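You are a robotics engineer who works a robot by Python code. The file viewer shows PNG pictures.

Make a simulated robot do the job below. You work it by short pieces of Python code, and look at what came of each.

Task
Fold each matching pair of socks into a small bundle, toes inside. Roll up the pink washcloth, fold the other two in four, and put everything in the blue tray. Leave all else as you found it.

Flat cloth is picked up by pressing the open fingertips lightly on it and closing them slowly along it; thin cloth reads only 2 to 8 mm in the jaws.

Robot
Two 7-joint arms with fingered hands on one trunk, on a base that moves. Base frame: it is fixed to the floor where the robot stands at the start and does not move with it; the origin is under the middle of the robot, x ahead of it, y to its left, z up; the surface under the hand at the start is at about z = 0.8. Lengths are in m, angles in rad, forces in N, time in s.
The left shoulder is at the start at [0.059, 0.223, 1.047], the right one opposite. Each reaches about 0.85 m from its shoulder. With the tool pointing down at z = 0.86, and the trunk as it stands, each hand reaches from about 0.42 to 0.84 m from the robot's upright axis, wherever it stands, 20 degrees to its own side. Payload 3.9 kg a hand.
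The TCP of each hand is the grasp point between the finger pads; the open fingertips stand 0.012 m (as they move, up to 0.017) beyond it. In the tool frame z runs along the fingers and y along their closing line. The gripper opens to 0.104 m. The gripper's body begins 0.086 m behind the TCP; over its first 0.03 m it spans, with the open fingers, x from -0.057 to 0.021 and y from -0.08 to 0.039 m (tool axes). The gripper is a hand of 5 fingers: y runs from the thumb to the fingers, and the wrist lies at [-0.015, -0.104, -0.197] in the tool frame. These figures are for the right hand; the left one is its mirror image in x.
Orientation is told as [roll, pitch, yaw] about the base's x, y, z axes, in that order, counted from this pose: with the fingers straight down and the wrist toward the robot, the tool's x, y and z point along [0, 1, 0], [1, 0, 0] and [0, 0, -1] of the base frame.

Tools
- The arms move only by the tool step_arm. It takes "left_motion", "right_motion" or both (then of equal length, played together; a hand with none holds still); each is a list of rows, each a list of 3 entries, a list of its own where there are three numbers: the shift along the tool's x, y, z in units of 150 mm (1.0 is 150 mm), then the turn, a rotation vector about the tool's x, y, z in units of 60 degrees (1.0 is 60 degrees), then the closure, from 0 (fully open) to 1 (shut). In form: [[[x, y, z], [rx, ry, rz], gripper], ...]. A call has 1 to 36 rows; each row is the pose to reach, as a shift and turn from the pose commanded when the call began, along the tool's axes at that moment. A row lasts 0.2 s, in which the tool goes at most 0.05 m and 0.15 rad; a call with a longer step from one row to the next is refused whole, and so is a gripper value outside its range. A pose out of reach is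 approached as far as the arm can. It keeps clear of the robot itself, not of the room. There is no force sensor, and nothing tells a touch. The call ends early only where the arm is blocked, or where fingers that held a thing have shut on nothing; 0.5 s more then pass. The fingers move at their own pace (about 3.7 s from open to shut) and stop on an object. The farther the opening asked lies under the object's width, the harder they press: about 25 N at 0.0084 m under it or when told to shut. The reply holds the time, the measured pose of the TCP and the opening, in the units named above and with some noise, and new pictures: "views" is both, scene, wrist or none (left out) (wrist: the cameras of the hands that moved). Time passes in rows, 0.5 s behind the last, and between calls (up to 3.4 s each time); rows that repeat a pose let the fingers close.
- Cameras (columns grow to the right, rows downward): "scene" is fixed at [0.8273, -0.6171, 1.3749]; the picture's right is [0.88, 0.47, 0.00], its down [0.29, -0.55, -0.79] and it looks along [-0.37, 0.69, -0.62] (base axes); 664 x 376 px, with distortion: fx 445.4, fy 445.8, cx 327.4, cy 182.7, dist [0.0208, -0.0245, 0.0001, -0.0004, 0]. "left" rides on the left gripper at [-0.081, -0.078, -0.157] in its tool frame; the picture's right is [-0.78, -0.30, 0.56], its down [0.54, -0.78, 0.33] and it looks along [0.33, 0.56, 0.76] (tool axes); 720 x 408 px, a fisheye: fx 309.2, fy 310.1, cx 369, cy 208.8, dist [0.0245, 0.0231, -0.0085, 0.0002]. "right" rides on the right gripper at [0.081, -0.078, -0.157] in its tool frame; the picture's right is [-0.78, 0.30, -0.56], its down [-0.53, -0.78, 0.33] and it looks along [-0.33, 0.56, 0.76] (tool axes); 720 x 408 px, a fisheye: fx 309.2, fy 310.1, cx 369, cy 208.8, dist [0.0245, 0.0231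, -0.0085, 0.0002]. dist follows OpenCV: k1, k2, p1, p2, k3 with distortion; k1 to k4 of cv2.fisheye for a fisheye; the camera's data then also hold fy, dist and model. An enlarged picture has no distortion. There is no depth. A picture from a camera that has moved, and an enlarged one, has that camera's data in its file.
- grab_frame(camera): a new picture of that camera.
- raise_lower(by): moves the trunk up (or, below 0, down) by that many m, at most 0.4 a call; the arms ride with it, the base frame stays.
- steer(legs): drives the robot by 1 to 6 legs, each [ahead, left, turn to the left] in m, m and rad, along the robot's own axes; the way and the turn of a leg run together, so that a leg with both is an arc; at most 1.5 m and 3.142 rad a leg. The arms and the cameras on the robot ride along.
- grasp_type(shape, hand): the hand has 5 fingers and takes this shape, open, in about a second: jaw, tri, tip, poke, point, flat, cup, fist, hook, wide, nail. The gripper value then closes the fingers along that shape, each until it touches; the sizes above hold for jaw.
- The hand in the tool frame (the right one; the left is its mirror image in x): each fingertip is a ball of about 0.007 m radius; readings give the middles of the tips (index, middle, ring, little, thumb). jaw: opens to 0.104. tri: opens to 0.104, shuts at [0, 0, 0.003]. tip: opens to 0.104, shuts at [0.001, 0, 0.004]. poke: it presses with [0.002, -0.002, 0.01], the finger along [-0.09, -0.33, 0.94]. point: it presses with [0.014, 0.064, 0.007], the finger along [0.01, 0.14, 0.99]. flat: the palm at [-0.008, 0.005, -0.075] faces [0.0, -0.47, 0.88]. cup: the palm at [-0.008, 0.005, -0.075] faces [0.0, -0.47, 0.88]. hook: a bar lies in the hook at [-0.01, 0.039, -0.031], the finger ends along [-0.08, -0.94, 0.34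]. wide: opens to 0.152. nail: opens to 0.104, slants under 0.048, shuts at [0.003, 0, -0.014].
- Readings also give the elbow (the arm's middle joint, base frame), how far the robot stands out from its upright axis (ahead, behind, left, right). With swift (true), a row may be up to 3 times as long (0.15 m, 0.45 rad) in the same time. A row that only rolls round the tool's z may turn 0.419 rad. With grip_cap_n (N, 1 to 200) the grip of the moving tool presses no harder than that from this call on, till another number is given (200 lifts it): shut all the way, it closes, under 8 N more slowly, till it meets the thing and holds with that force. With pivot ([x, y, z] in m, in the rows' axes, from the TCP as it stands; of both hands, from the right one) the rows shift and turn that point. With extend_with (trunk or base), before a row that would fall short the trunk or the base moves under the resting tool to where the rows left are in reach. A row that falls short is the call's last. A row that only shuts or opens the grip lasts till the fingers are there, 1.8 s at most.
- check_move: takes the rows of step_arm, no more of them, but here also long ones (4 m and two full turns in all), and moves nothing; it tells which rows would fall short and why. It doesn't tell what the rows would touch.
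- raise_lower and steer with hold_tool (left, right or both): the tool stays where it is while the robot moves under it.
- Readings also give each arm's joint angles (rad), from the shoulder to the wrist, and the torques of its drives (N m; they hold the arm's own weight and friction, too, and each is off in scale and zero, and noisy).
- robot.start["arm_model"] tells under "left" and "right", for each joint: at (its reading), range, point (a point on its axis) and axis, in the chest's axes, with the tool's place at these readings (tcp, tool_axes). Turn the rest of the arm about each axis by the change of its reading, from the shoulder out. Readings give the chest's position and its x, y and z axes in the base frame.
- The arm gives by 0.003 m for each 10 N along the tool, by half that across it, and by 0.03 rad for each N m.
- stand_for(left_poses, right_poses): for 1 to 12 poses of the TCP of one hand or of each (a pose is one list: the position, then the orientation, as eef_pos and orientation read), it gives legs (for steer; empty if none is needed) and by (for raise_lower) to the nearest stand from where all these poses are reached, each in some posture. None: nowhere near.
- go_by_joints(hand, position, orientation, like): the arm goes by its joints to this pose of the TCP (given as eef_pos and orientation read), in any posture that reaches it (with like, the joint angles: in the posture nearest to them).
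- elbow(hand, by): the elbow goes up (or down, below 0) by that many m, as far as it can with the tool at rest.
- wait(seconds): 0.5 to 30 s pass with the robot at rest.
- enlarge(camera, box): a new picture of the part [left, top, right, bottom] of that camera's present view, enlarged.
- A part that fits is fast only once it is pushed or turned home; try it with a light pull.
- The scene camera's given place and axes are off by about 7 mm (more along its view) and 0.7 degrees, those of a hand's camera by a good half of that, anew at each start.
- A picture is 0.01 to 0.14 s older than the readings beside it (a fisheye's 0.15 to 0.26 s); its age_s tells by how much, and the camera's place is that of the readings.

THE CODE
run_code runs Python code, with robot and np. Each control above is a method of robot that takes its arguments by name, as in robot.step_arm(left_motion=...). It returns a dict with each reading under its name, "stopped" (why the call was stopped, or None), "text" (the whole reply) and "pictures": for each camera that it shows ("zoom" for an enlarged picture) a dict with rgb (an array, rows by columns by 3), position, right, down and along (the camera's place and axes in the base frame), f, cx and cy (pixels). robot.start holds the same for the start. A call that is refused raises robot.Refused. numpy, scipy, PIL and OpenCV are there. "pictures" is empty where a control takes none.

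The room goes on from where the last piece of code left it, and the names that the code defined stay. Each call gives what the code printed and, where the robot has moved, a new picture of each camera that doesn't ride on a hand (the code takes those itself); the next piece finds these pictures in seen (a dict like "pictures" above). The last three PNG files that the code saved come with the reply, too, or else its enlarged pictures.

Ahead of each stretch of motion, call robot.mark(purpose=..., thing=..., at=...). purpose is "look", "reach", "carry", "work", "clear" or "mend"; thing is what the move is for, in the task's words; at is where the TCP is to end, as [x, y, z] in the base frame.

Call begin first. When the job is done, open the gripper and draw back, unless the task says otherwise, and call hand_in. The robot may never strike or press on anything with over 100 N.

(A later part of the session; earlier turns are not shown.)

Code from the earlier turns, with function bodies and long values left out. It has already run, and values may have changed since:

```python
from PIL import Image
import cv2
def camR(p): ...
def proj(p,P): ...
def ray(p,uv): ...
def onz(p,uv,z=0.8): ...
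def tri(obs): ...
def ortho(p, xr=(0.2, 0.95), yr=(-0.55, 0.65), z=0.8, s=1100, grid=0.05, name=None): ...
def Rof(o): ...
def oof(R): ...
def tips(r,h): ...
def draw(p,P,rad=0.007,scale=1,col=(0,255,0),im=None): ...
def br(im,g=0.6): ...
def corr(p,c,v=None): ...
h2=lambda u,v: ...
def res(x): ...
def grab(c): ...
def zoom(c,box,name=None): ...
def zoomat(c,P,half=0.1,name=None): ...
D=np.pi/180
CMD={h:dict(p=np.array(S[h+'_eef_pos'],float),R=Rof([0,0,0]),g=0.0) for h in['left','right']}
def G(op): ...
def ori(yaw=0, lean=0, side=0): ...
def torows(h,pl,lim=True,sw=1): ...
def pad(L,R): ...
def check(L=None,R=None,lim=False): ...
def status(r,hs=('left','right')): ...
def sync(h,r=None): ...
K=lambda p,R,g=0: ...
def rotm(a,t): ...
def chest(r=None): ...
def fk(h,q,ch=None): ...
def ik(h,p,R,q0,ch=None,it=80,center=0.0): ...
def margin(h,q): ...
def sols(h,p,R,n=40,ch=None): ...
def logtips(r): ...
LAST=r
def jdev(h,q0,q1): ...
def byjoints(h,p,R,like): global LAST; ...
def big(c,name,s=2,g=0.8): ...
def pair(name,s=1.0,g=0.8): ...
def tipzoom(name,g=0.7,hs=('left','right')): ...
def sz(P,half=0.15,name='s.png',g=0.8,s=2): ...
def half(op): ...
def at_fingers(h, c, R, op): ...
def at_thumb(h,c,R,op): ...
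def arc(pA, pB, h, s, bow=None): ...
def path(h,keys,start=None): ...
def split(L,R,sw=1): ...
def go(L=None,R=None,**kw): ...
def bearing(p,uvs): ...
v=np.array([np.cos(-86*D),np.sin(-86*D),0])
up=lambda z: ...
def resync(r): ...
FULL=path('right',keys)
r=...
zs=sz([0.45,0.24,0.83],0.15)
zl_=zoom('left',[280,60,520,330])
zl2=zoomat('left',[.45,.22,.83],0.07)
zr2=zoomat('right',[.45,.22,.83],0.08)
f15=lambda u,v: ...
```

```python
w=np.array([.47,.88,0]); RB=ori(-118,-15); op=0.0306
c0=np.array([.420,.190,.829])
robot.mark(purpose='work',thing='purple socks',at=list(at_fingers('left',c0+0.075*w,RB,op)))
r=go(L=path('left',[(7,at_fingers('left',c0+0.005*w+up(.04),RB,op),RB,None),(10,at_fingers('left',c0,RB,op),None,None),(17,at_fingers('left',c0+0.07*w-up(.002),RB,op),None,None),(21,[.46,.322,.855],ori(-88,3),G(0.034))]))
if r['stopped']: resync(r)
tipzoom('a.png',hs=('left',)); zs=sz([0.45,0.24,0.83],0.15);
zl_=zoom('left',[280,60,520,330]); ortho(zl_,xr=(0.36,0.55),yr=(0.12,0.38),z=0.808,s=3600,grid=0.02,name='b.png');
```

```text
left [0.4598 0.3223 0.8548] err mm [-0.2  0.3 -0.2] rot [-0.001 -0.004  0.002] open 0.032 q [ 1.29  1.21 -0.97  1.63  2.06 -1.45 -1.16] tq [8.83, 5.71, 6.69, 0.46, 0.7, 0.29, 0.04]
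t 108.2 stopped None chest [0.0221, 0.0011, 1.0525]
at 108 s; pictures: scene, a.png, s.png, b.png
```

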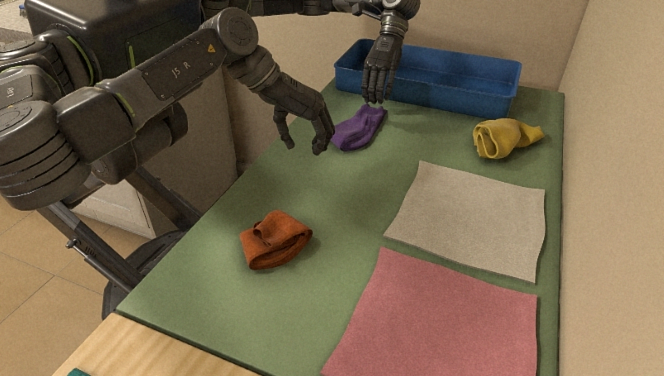

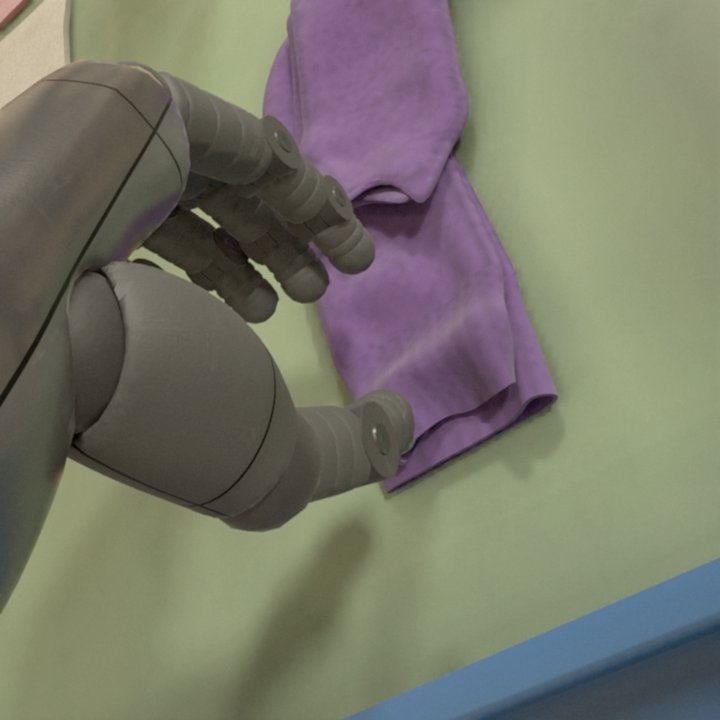

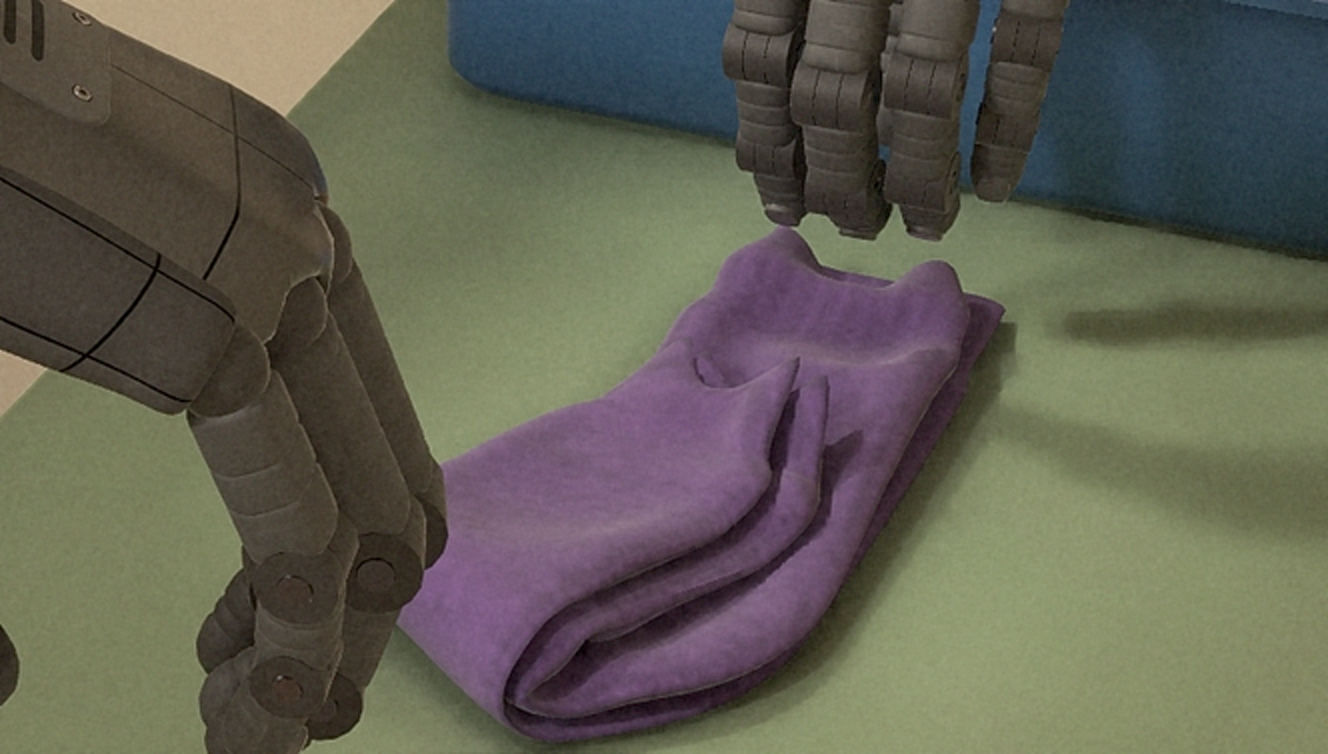

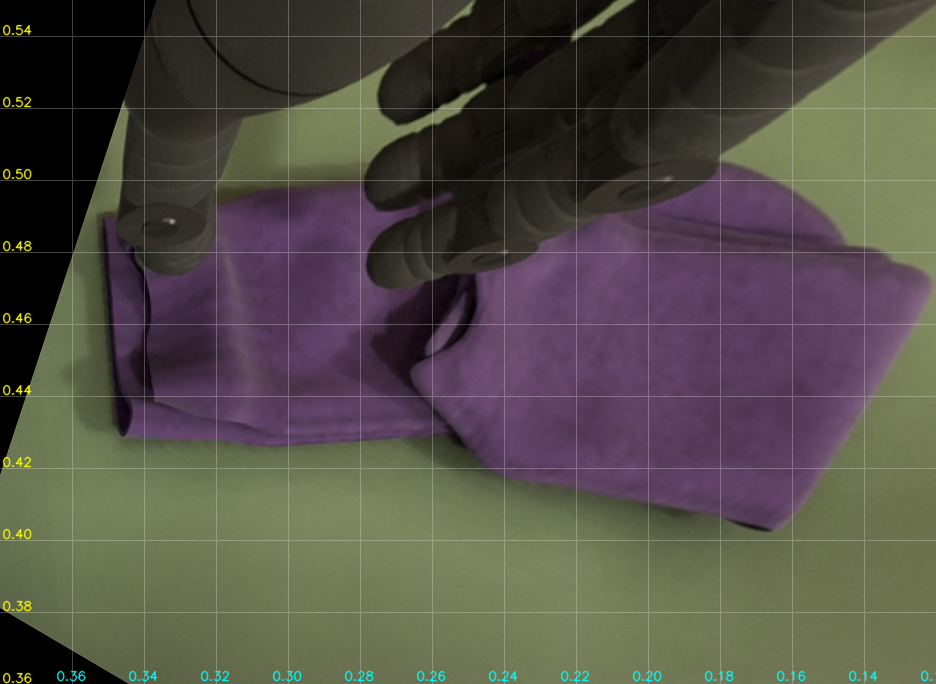

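```python
pL=np.array([.4595,.3255,.8115]); RL=ori(-87,5)
robot.mark(purpose='reach',thing='purple socks',at=list(pL))
r=go(L=path('left',[(5,pL,RL,G(0.030)),(6,None,None,None),(14,pL+0.010*v,None,0.99),(16,None,None,1.0)]),grip_cap_n=12)
tipzoom('a0.png',hs=('left',))
pA=CMD['left']['p'].copy(); pB=np.array([.447,.198,.848])
keys=[(i,arc(pA,pB,0.045,i/16,bow=[0.003,0,0]),ori(-87-18*i/16,5-45*i/16),None) for i in range(1,17)]
FULL=path('left',keys)
robot.mark(purpose='work',thing='purple socks',at=list(pB))
r=go(L=FULL[:6])
if r['stopped']: resync(r)
tipzoom('a.png',hs=('left',)); zs=sz([0.45,0.24,0.83],0.15);
```

```text
left [0.4601 0.3168 0.8136] err mm [-0.1  1.3  2.1] rot [-0.002 -0.003  0.004] open 0.0087 q [ 1.18  1.21 -0.98  1.63  2.06 -1.35 -1.22] tq [7.15, 6.11, 4.75, 1.21, 0.33, 0.07, 0.01]
t 112.4 stopped None chest [0.0215, 0.0011, 1.0525]
left [0.4585 0.2797 0.8638] err mm [-0.4  0.5 -0.5] rot [ 0.002 -0.002  0.001] open 0.0075 q [ 1.43  1.06 -1.06  1.76  1.82 -1.58 -0.94] tq [10.58, 3.44, 6.93, 0.39, 0.39, 0.21, 0.01]
t 114.1 stopped None chest [0.0217, 0.0007, 1.0536]
at 114 s; pictures: scene, a0.png, a.png, s.png
```

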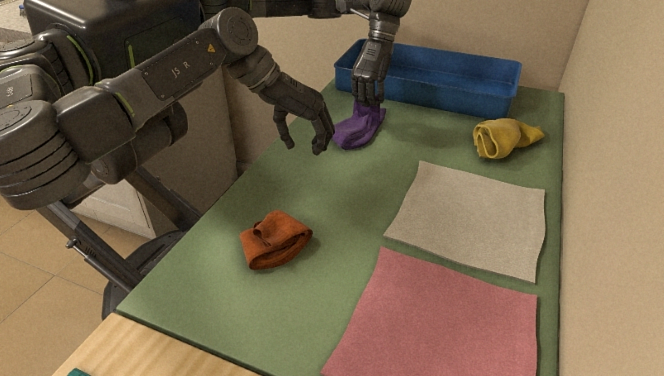

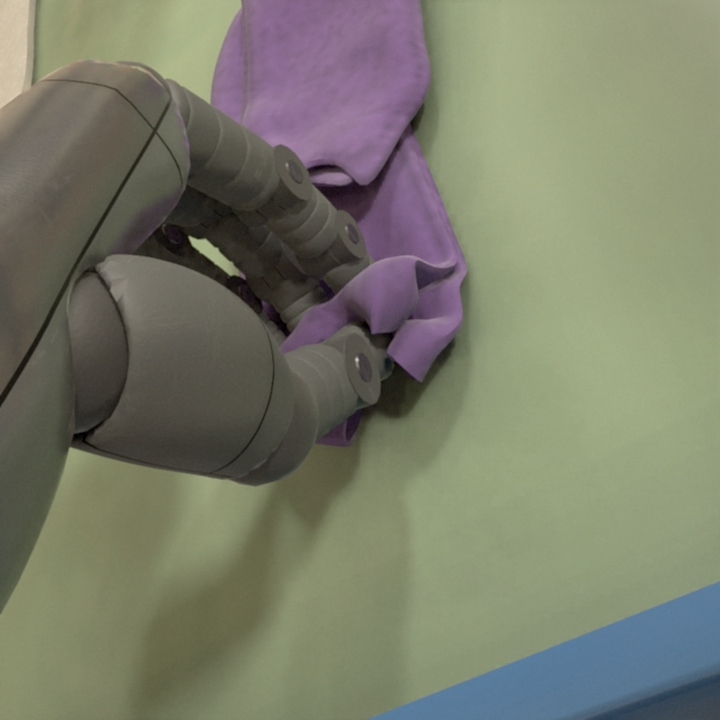

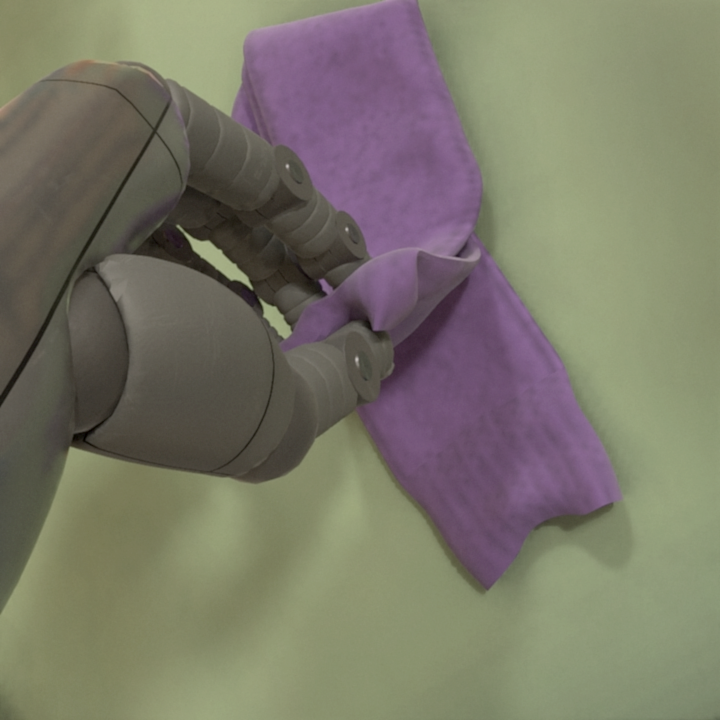

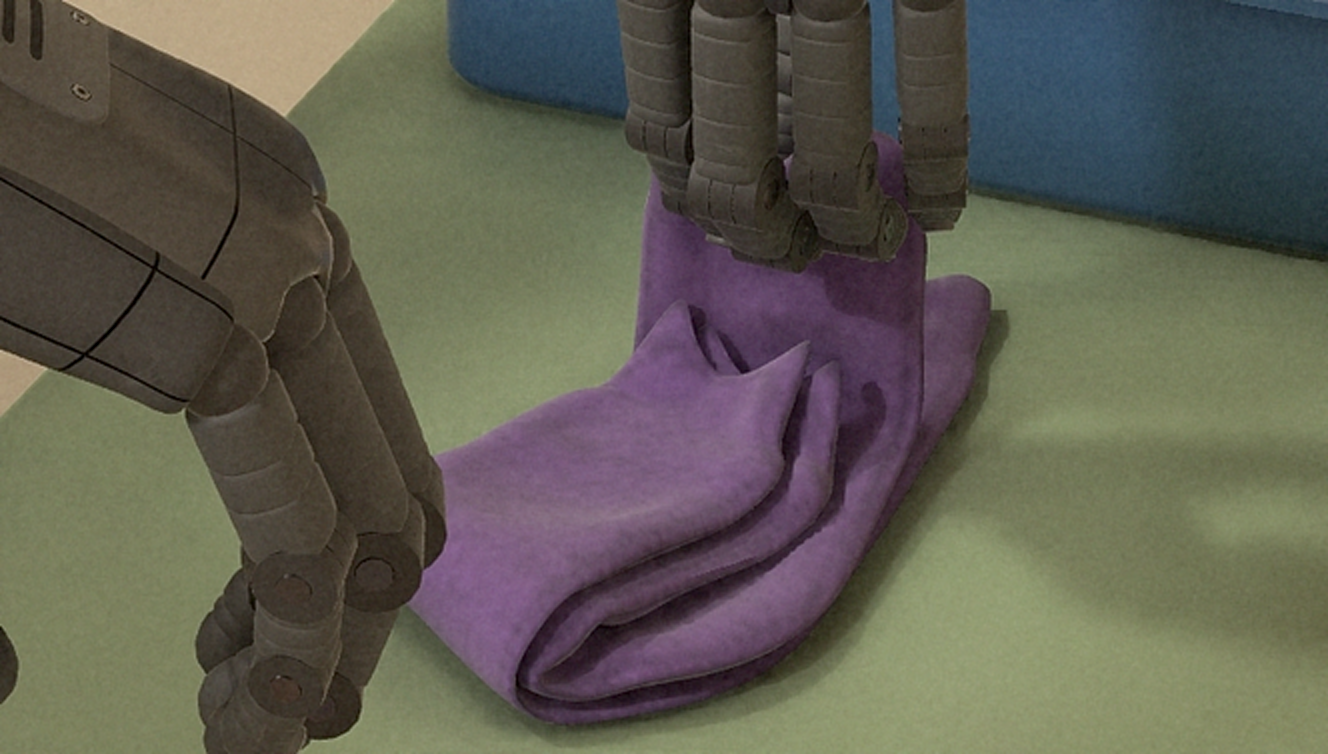

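```python
r=go(L=FULL[6:]+path('left',[(1,[.447,.197,.839],None,None)],start=dict(p=FULL[-1][0],R=FULL[-1][1],g=1.0)))
if r['stopped']: resync(r)
tipzoom('a.png',hs=('left',)); zs=sz([0.45,0.24,0.83],0.15);
zr2=zoomat('right',[.45,.24,.83],0.1); Image.fromarray(br(zr2['rgb'],0.6)).save('b.png')
```

```text
left [0.4469 0.1969 0.8391] err mm [-0.1 -0.1  0.1] rot [-0.003  0.001 -0.   ] open 0.0032 q [ 1.62  0.7  -1.38  1.92  1.49 -1.75 -0.64] tq [12.21, 2.1, 6.6, 0.41, 0.06, 0.02, -0.03]
t 116.8 stopped None chest [0.0223, 0.0003, 1.0527]
at 117 s; pictures: scene, a.png, s.png, b.png
```

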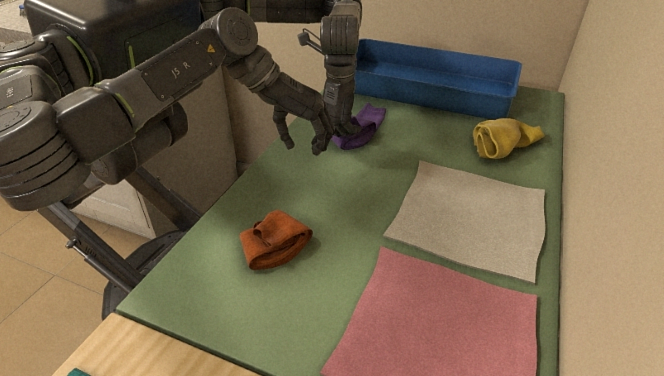

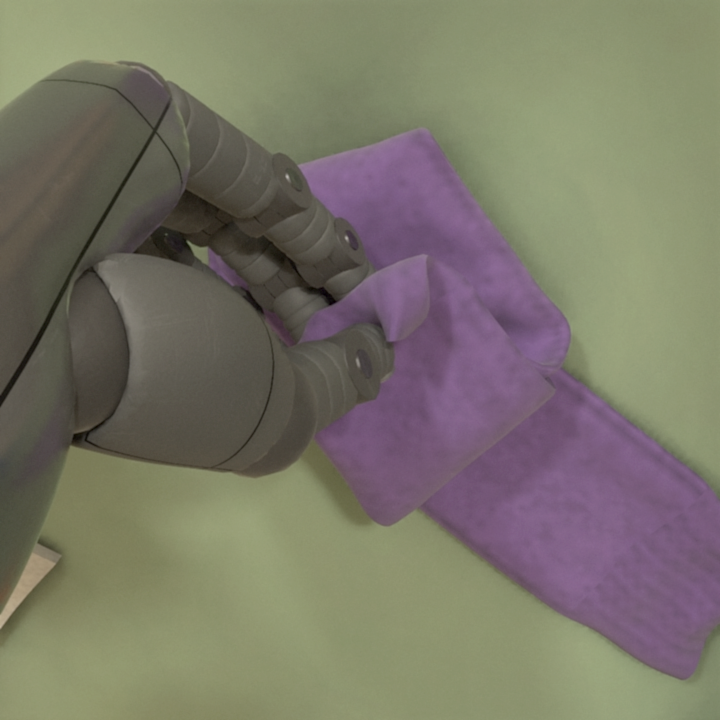

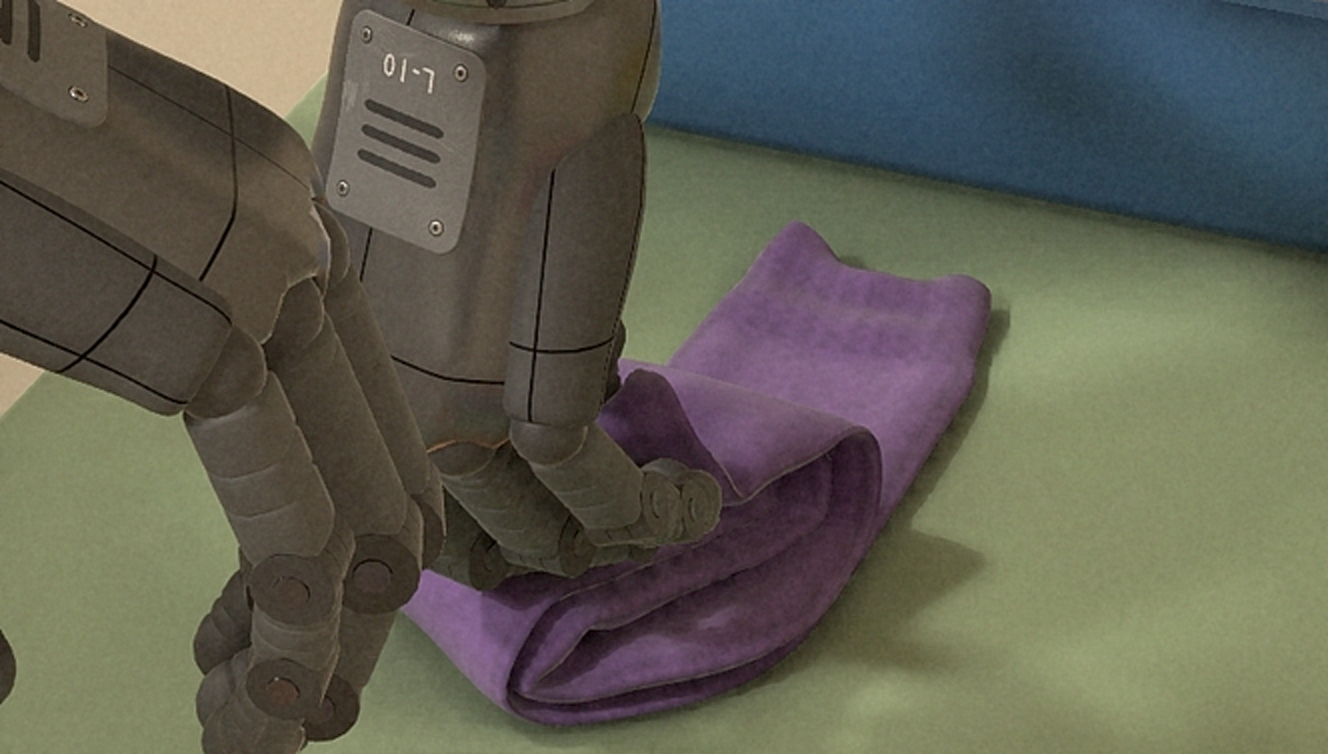

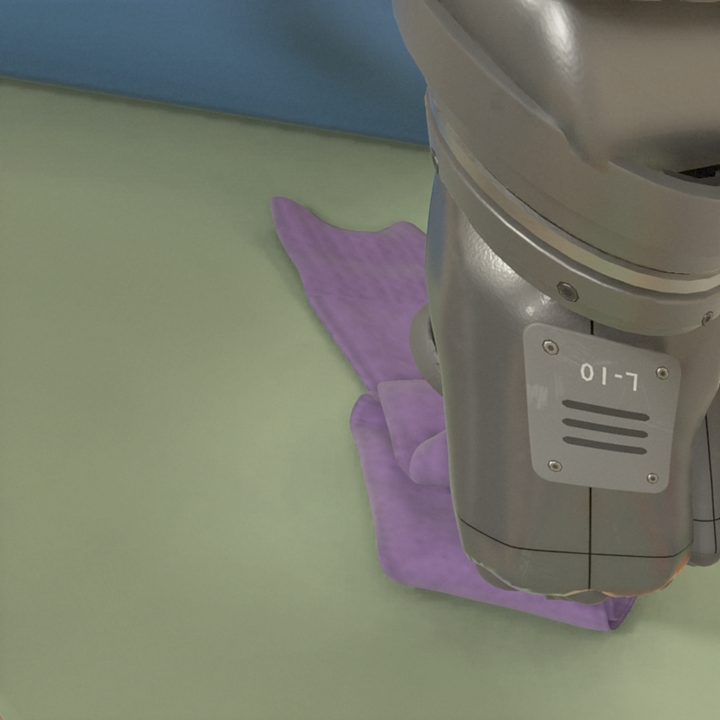

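```python
def release_thumb(c0,d,yaw,h='left',z1=0.836):
    R1=ori(yaw,-15); R2=ori(yaw,8)
    return [(5,at_thumb(h,c0+0.003*d,R1,0.022),R1,G(0.022)),(8,at_thumb(h,np.r_[(c0+0.018*d)[:2],z1],R2,0.03),R2,G(0.03)),(11,at_thumb(h,np.r_[(c0+0.042*d)[:2],z1-0.002],R2,0.035),None,G(0.035))]
d=np.array([np.cos(-105*D),np.sin(-105*D),0]); c0=np.array([.448,.203,.841])
ks=release_thumb(c0,d,-105)
robot.mark(purpose='clear',thing='purple socks',at=[.46,.322,.86])
r=go(L=path('left',ks+[(14,ks[-1][1]+np.array([.005,.015,.045]),ori(-100,5),None),(20,[.46,.318,.865],ori(-87,3),G(0.036))]))
if r['stopped']: resync(r)
zs=sz([0.45,0.24,0.83],0.15);
zl_=zoom('left',[280,60,520,330]); ortho(zl_,xr=(0.36,0.55),yr=(0.12,0.38),z=0.804,s=3600,grid=0.02,name='b.png');
zr2=zoomat('right',[.45,.24,.83],0.1); Image.fromarray(br(zr2['rgb'],0.6)).save('a.png')
```

```text
left [0.4592 0.3187 0.8645] err mm [-0.8  0.7 -0.5] rot [-0.004  0.004  0.001] open 0.0342 q [ 1.32  1.21 -0.99  1.64  2.07 -1.45 -1.12] tq [9.54, 6.12, 7.11, 1.02, 0.69, 0.32, 0.09]
t 121.7 stopped None chest [0.022, 0.0011, 1.0526]
at 122 s; pictures: scene, s.png, b.png, a.png
```

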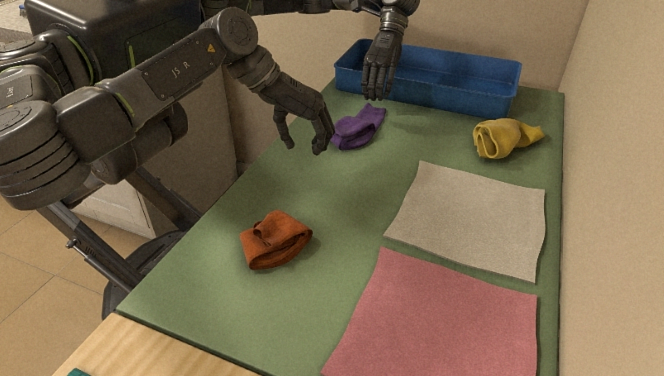

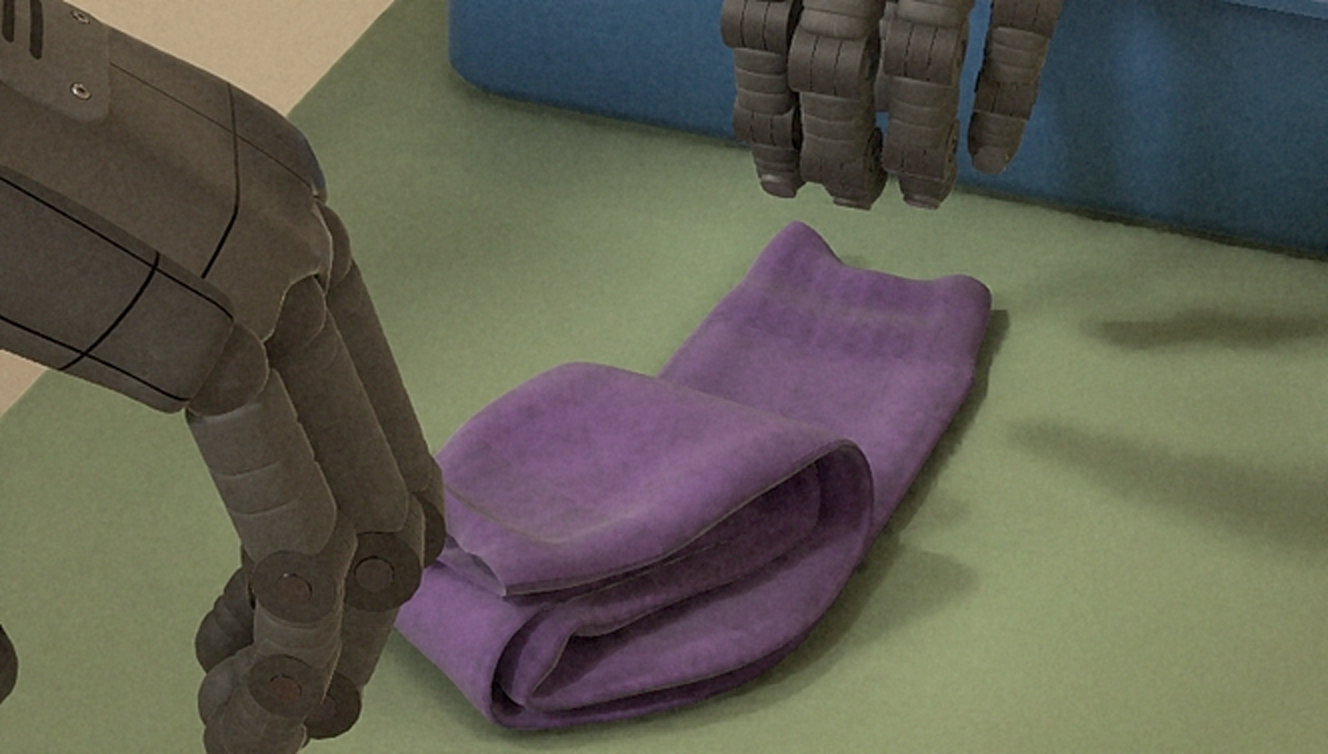

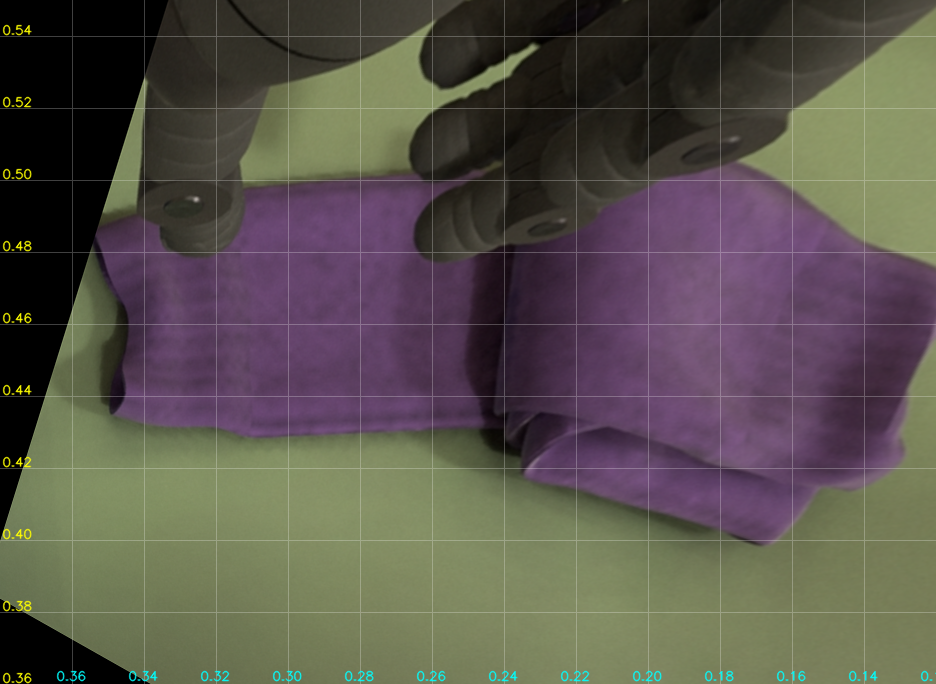

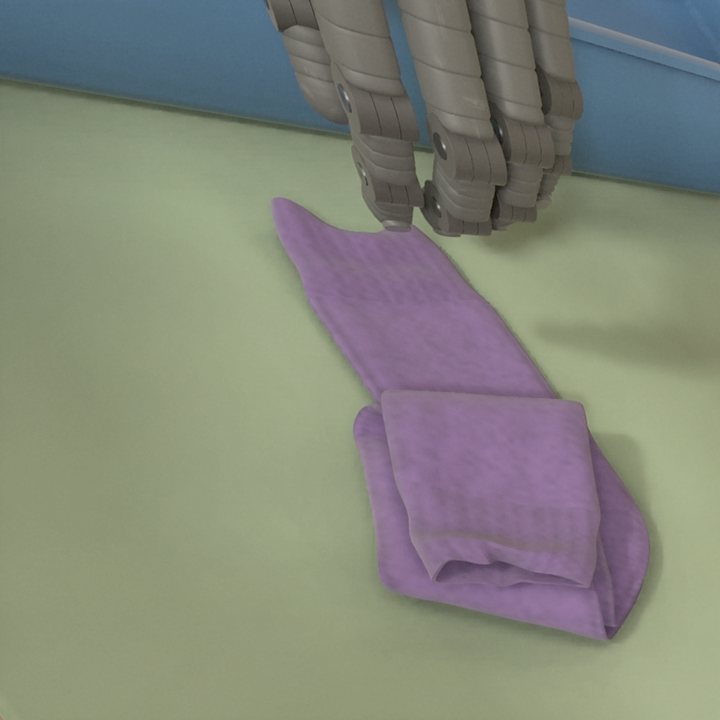

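```python
pL=np.array([.4605,.3145,.8115]); RL=ori(-87,2)
robot.mark(purpose='reach',thing='purple socks',at=list(pL))
r=go(L=path('left',[(5,pL,RL,G(0.032)),(6,None,None,None),(14,pL+0.010*v,None,0.99),(16,None,None,1.0)]),grip_cap_n=10)
tipzoom('a0.png',hs=('left',))
pA=CMD['left']['p'].copy(); pB=np.array([.449,.205,.850])
keys=[(i,arc(pA,pB,0.038,i/14,bow=[0.003,0,0]),ori(-87-15*i/14,2-40*i/14),None) for i in range(1,15)]
robot.mark(purpose='work',thing='purple socks',at=list(pB))
r=go(L=path('left',keys+[(15,[.449,.204,.844],None,None)]))
if r['stopped']: resync(r)
tipzoom('a.png',hs=('left',)); zs=sz([0.45,0.24,0.83],0.15);
```

```text
left [0.4606 0.3054 0.8127] err mm [-0.6  0.9  1.2] rot [-0.002 -0.     0.   ] open 0.0086 q [ 1.26  1.2  -1.07  1.66  2.02 -1.33 -1.16] tq [8.45, 5.2, 5.74, 0.38, 0.39, 0.15, -0.02]
t 125.7 stopped None chest [0.0216, 0.001, 1.0527]
left [0.4479 0.2042 0.8441] err mm [-1.1  0.2  0.1] rot [-0.003 -0.002  0.005] open 0.0049 q [ 1.59  0.73 -1.32  1.91  1.5  -1.76 -0.62] tq [12.21, 1.79, 6.6, 0.71, -0.01, 0.09, 0.01]
t 129.1 stopped None chest [0.0221, 0.0004, 1.0533]
at 129 s; pictures: scene, a0.png, a.png, s.png
```

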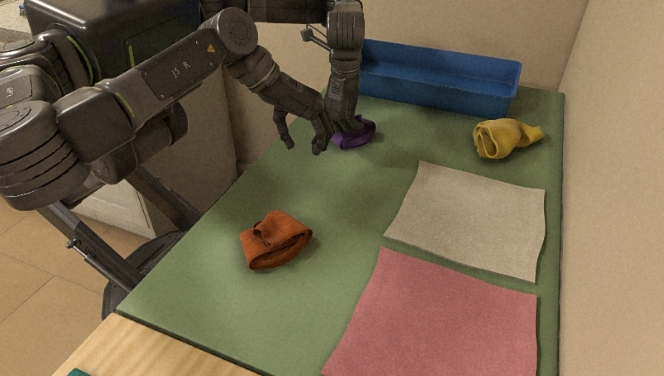

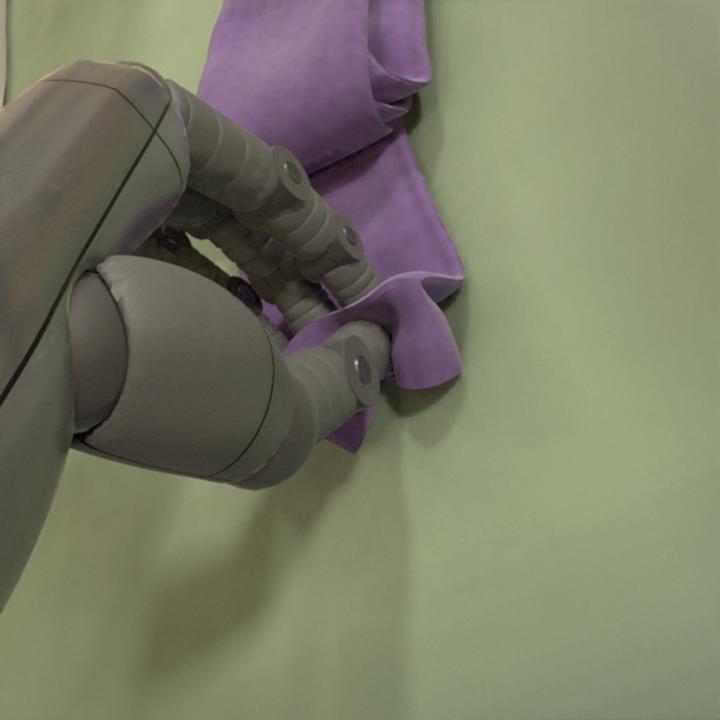

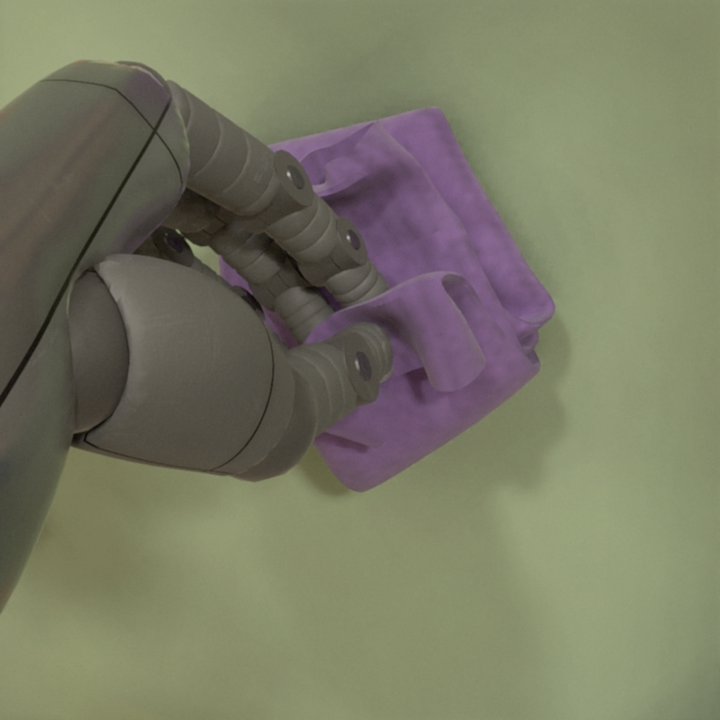

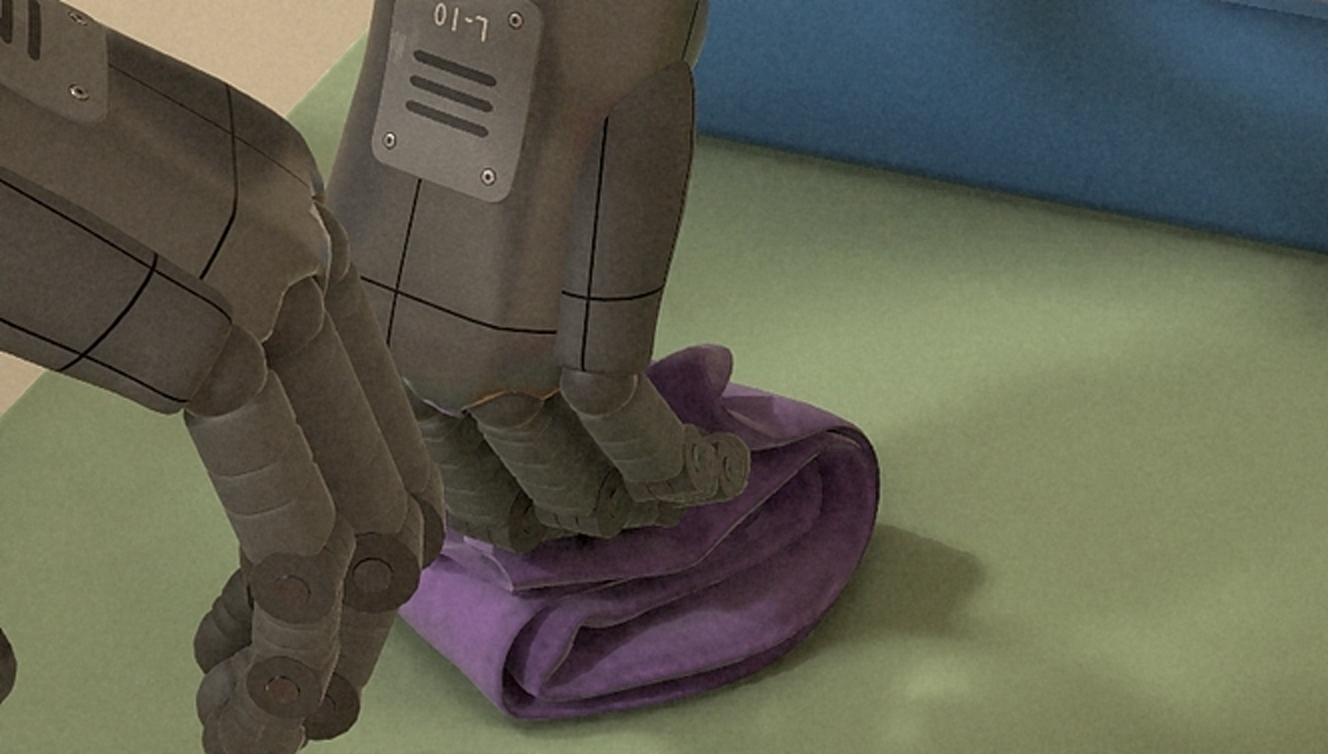

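```python
d=np.array([np.cos(-102*D),np.sin(-102*D),0]); c0=np.array([.449,.210,.846])
ks=release_thumb(c0,d,-102,z1=0.841)
robot.mark(purpose='clear',thing='purple socks',at=[.452,.195,.89])
r=go(L=path('left',ks+[(16,[.452,.195,.89],ori(-105,0),G(0.06))]))
if r['stopped']: resync(r)
zs=sz([0.45,0.2,0.83],0.13);
zl_=zoom('left',[280,100,540,380]); ortho(zl_,xr=(0.36,0.55),yr=(0.08,0.32),z=0.822,s=3600,grid=0.02,name='b.png');
zr2=zoomat('right',[.45,.2,.83],0.1); Image.fromarray(br(zr2['rgb'],0.6)).save('a.png')
```

```text
left [0.4518 0.1957 0.8899] err mm [-0.2  0.7 -0.1] rot [-0.003  0.001 -0.001] open 0.0592 q [ 1.44  0.91 -1.02  1.73  2.   -1.57 -1.  ] tq [12.21, 2.44, 6.25, 1.02, 0.63, 0.33, 0.09]
t 132.7 stopped None chest [0.0221, 0.0007, 1.0529]
at 133 s; pictures: scene, s.png, b.png, a.png
```

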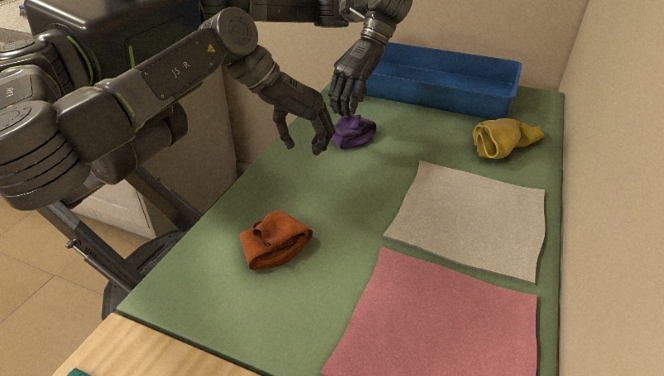

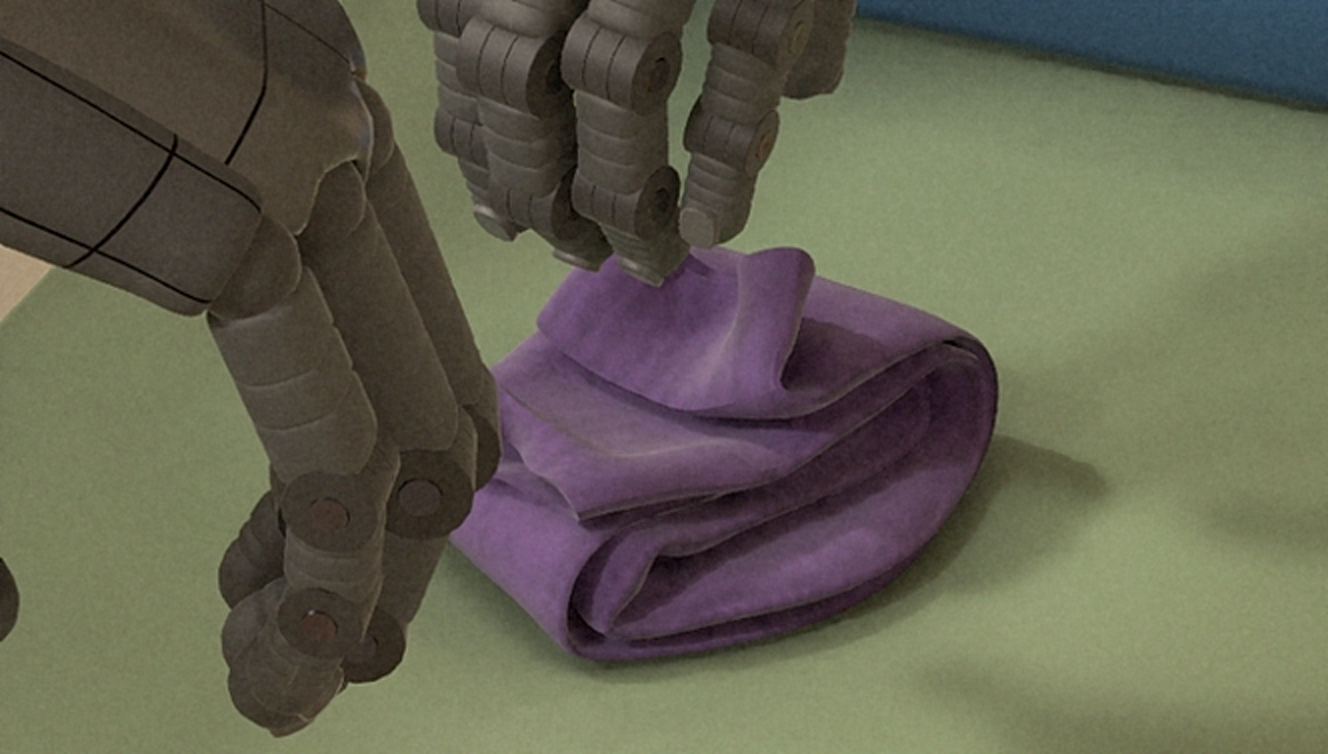

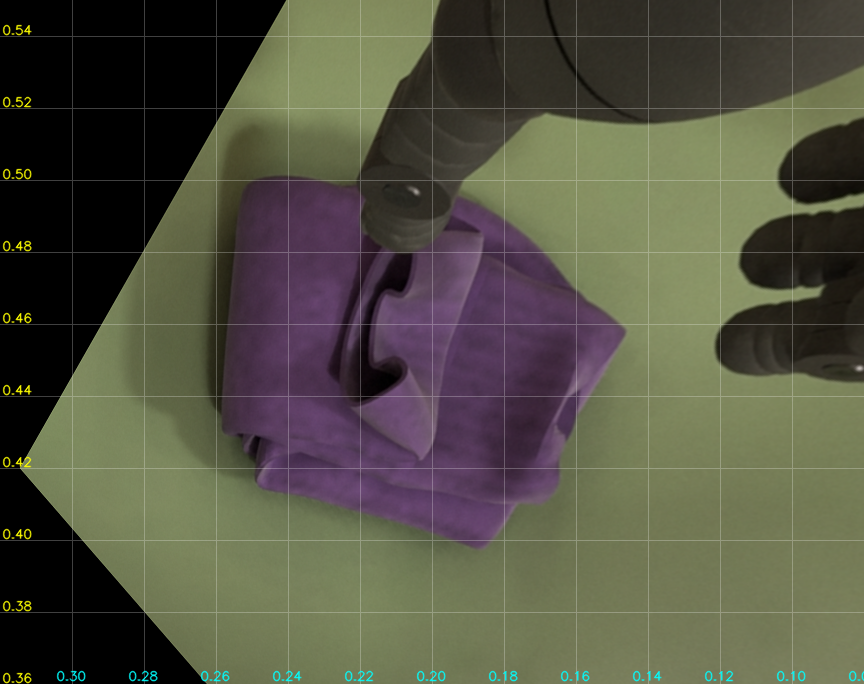

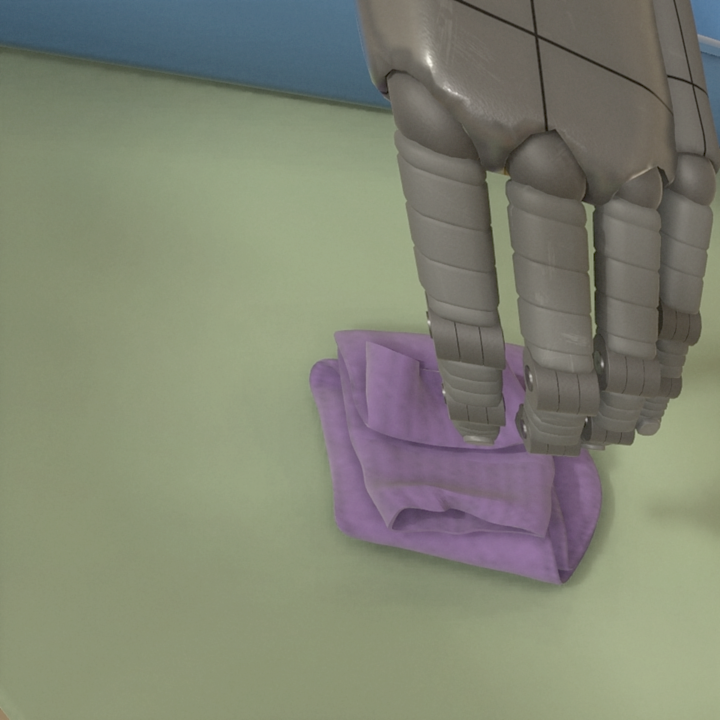

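```python
RB=ori(-103,-14); op=0.059; d=np.array([np.cos(-103*D),np.sin(-103*D),0]); c0=np.array([.458,.245,.842])
robot.mark(purpose='work',thing='purple socks',at=list(at_fingers('left',c0+0.075*d,RB,op)))
r=go(L=path('left',[(5,at_fingers('left',c0+up(.028),RB,op),RB,None),(7,at_fingers('left',c0+0.004*d,RB,op),None,None),(14,at_fingers('left',c0+0.075*d-up(.006),RB,op),None,None),(18,[.444,.205,.885],ori(-110,0),G(0.08))]))
if r['stopped']: resync(r)
zs=sz([0.45,0.2,0.83],0.13);
zl_=zoom('left',[280,100,540,380]); ortho(zl_,xr=(0.36,0.55),yr=(0.08,0.32),z=0.818,s=3600,grid=0.02,name='b.png');
```

```text
left [0.4436 0.205  0.8843] err mm [-0.4  0.  -0.7] rot [-0.002 -0.007  0.007] open 0.0813 q [ 1.43  0.93 -1.02  1.74  2.02 -1.6  -1.08] tq [11.16, 2.71, 6.37, 0.42, 0.65, 0.42, 0.06]
t 137.4 stopped None chest [0.0222, 0.0007, 1.0527]
at 137 s; pictures: scene, s.png, b.png
```

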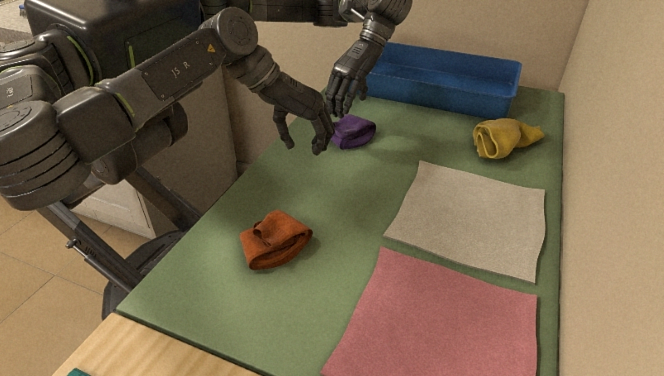

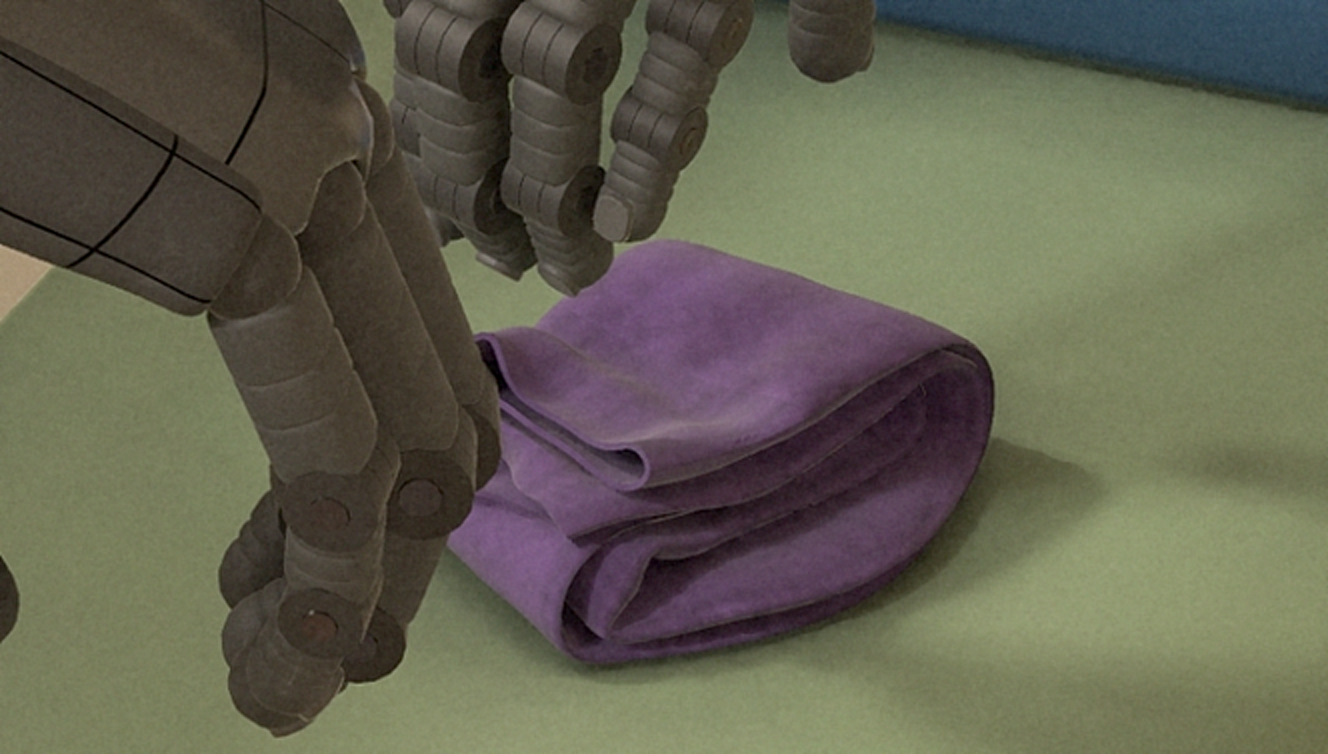

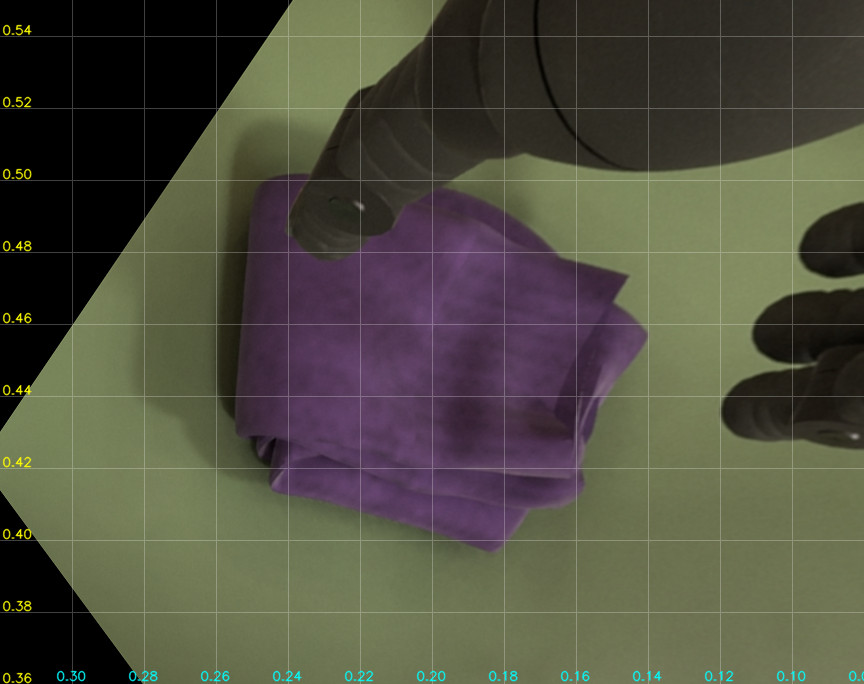

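```python
def shape(h,s):
    global LAST
    r=robot.grasp_type(shape=s,hand=h); LAST=r; CMD[h]['g']=0.0; print(s,r[h+'_opening'],r[h+'_fingertips']); return r
GW=lambda op: float(np.clip(1-op/0.152,0,1))
robot.mark(purpose='reach',thing='purple socks',at=[.443,.206,.814])
shape('left','wide')
r=go(L=path('left',[(8,[.443,.206,.8145],None,GW(0.118)),(9,None,None,None)]))
print(tips(r,'left').round(3))
r=go(L=path('left',[(9,None,None,GW(0.066)),(10,None,None,None)]),grip_cap_n=10)
print(tips(r,'left').round(3))
tipzoom('a.png',hs=('left',)); zs=sz([0.45,0.2,0.83],0.13);
```

```text
wide 0.1485 [[-0.006, 0.0823, -0.0139], [0.011, 0.0812, -0.0121], [0.0266, 0.079, -0.0132], [0.0446, 0.0746, -0.0352], [0.0, -0.0831, -0.014]]
left [0.4425 0.2061 0.8136] err mm [-0.5  0.1 -0.9] rot [-0.004 -0.004 -0.002] open 0.1196 q [ 1.31  0.95 -1.08  1.74  1.94 -1.49 -1.19] tq [11.23, 4.28, 6.99, 1.44, 0.71, 0.33, 0.03]
t 140.6 stopped None chest [0.0221, 0.0007, 1.0528]
[[0.415 0.148 0.815]
 [0.431 0.141 0.814]
 [0.445 0.134 0.818]
 [0.461 0.132 0.838]
 [0.465 0.268 0.817]]
left [0.4426 0.2061 0.8138] err mm [-0.4  0.1 -0.7] rot [-0.004 -0.004 -0.002] open 0.0508 q [ 1.31  0.95 -1.08  1.74  1.94 -1.49 -1.19] tq [10.69, 3.93, 6.88, 1.06, 0.64, 0.29, 0.03]
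t 144.2 stopped None chest [0.0221, 0.0007, 1.0528]
[[0.426 0.175 0.81 ]
 [0.441 0.172 0.811]
 [0.457 0.166 0.814]
 [0.471 0.16  0.825]
 [0.452 0.232 0.812]]
at 144 s; pictures: scene, a.png, s.png
```

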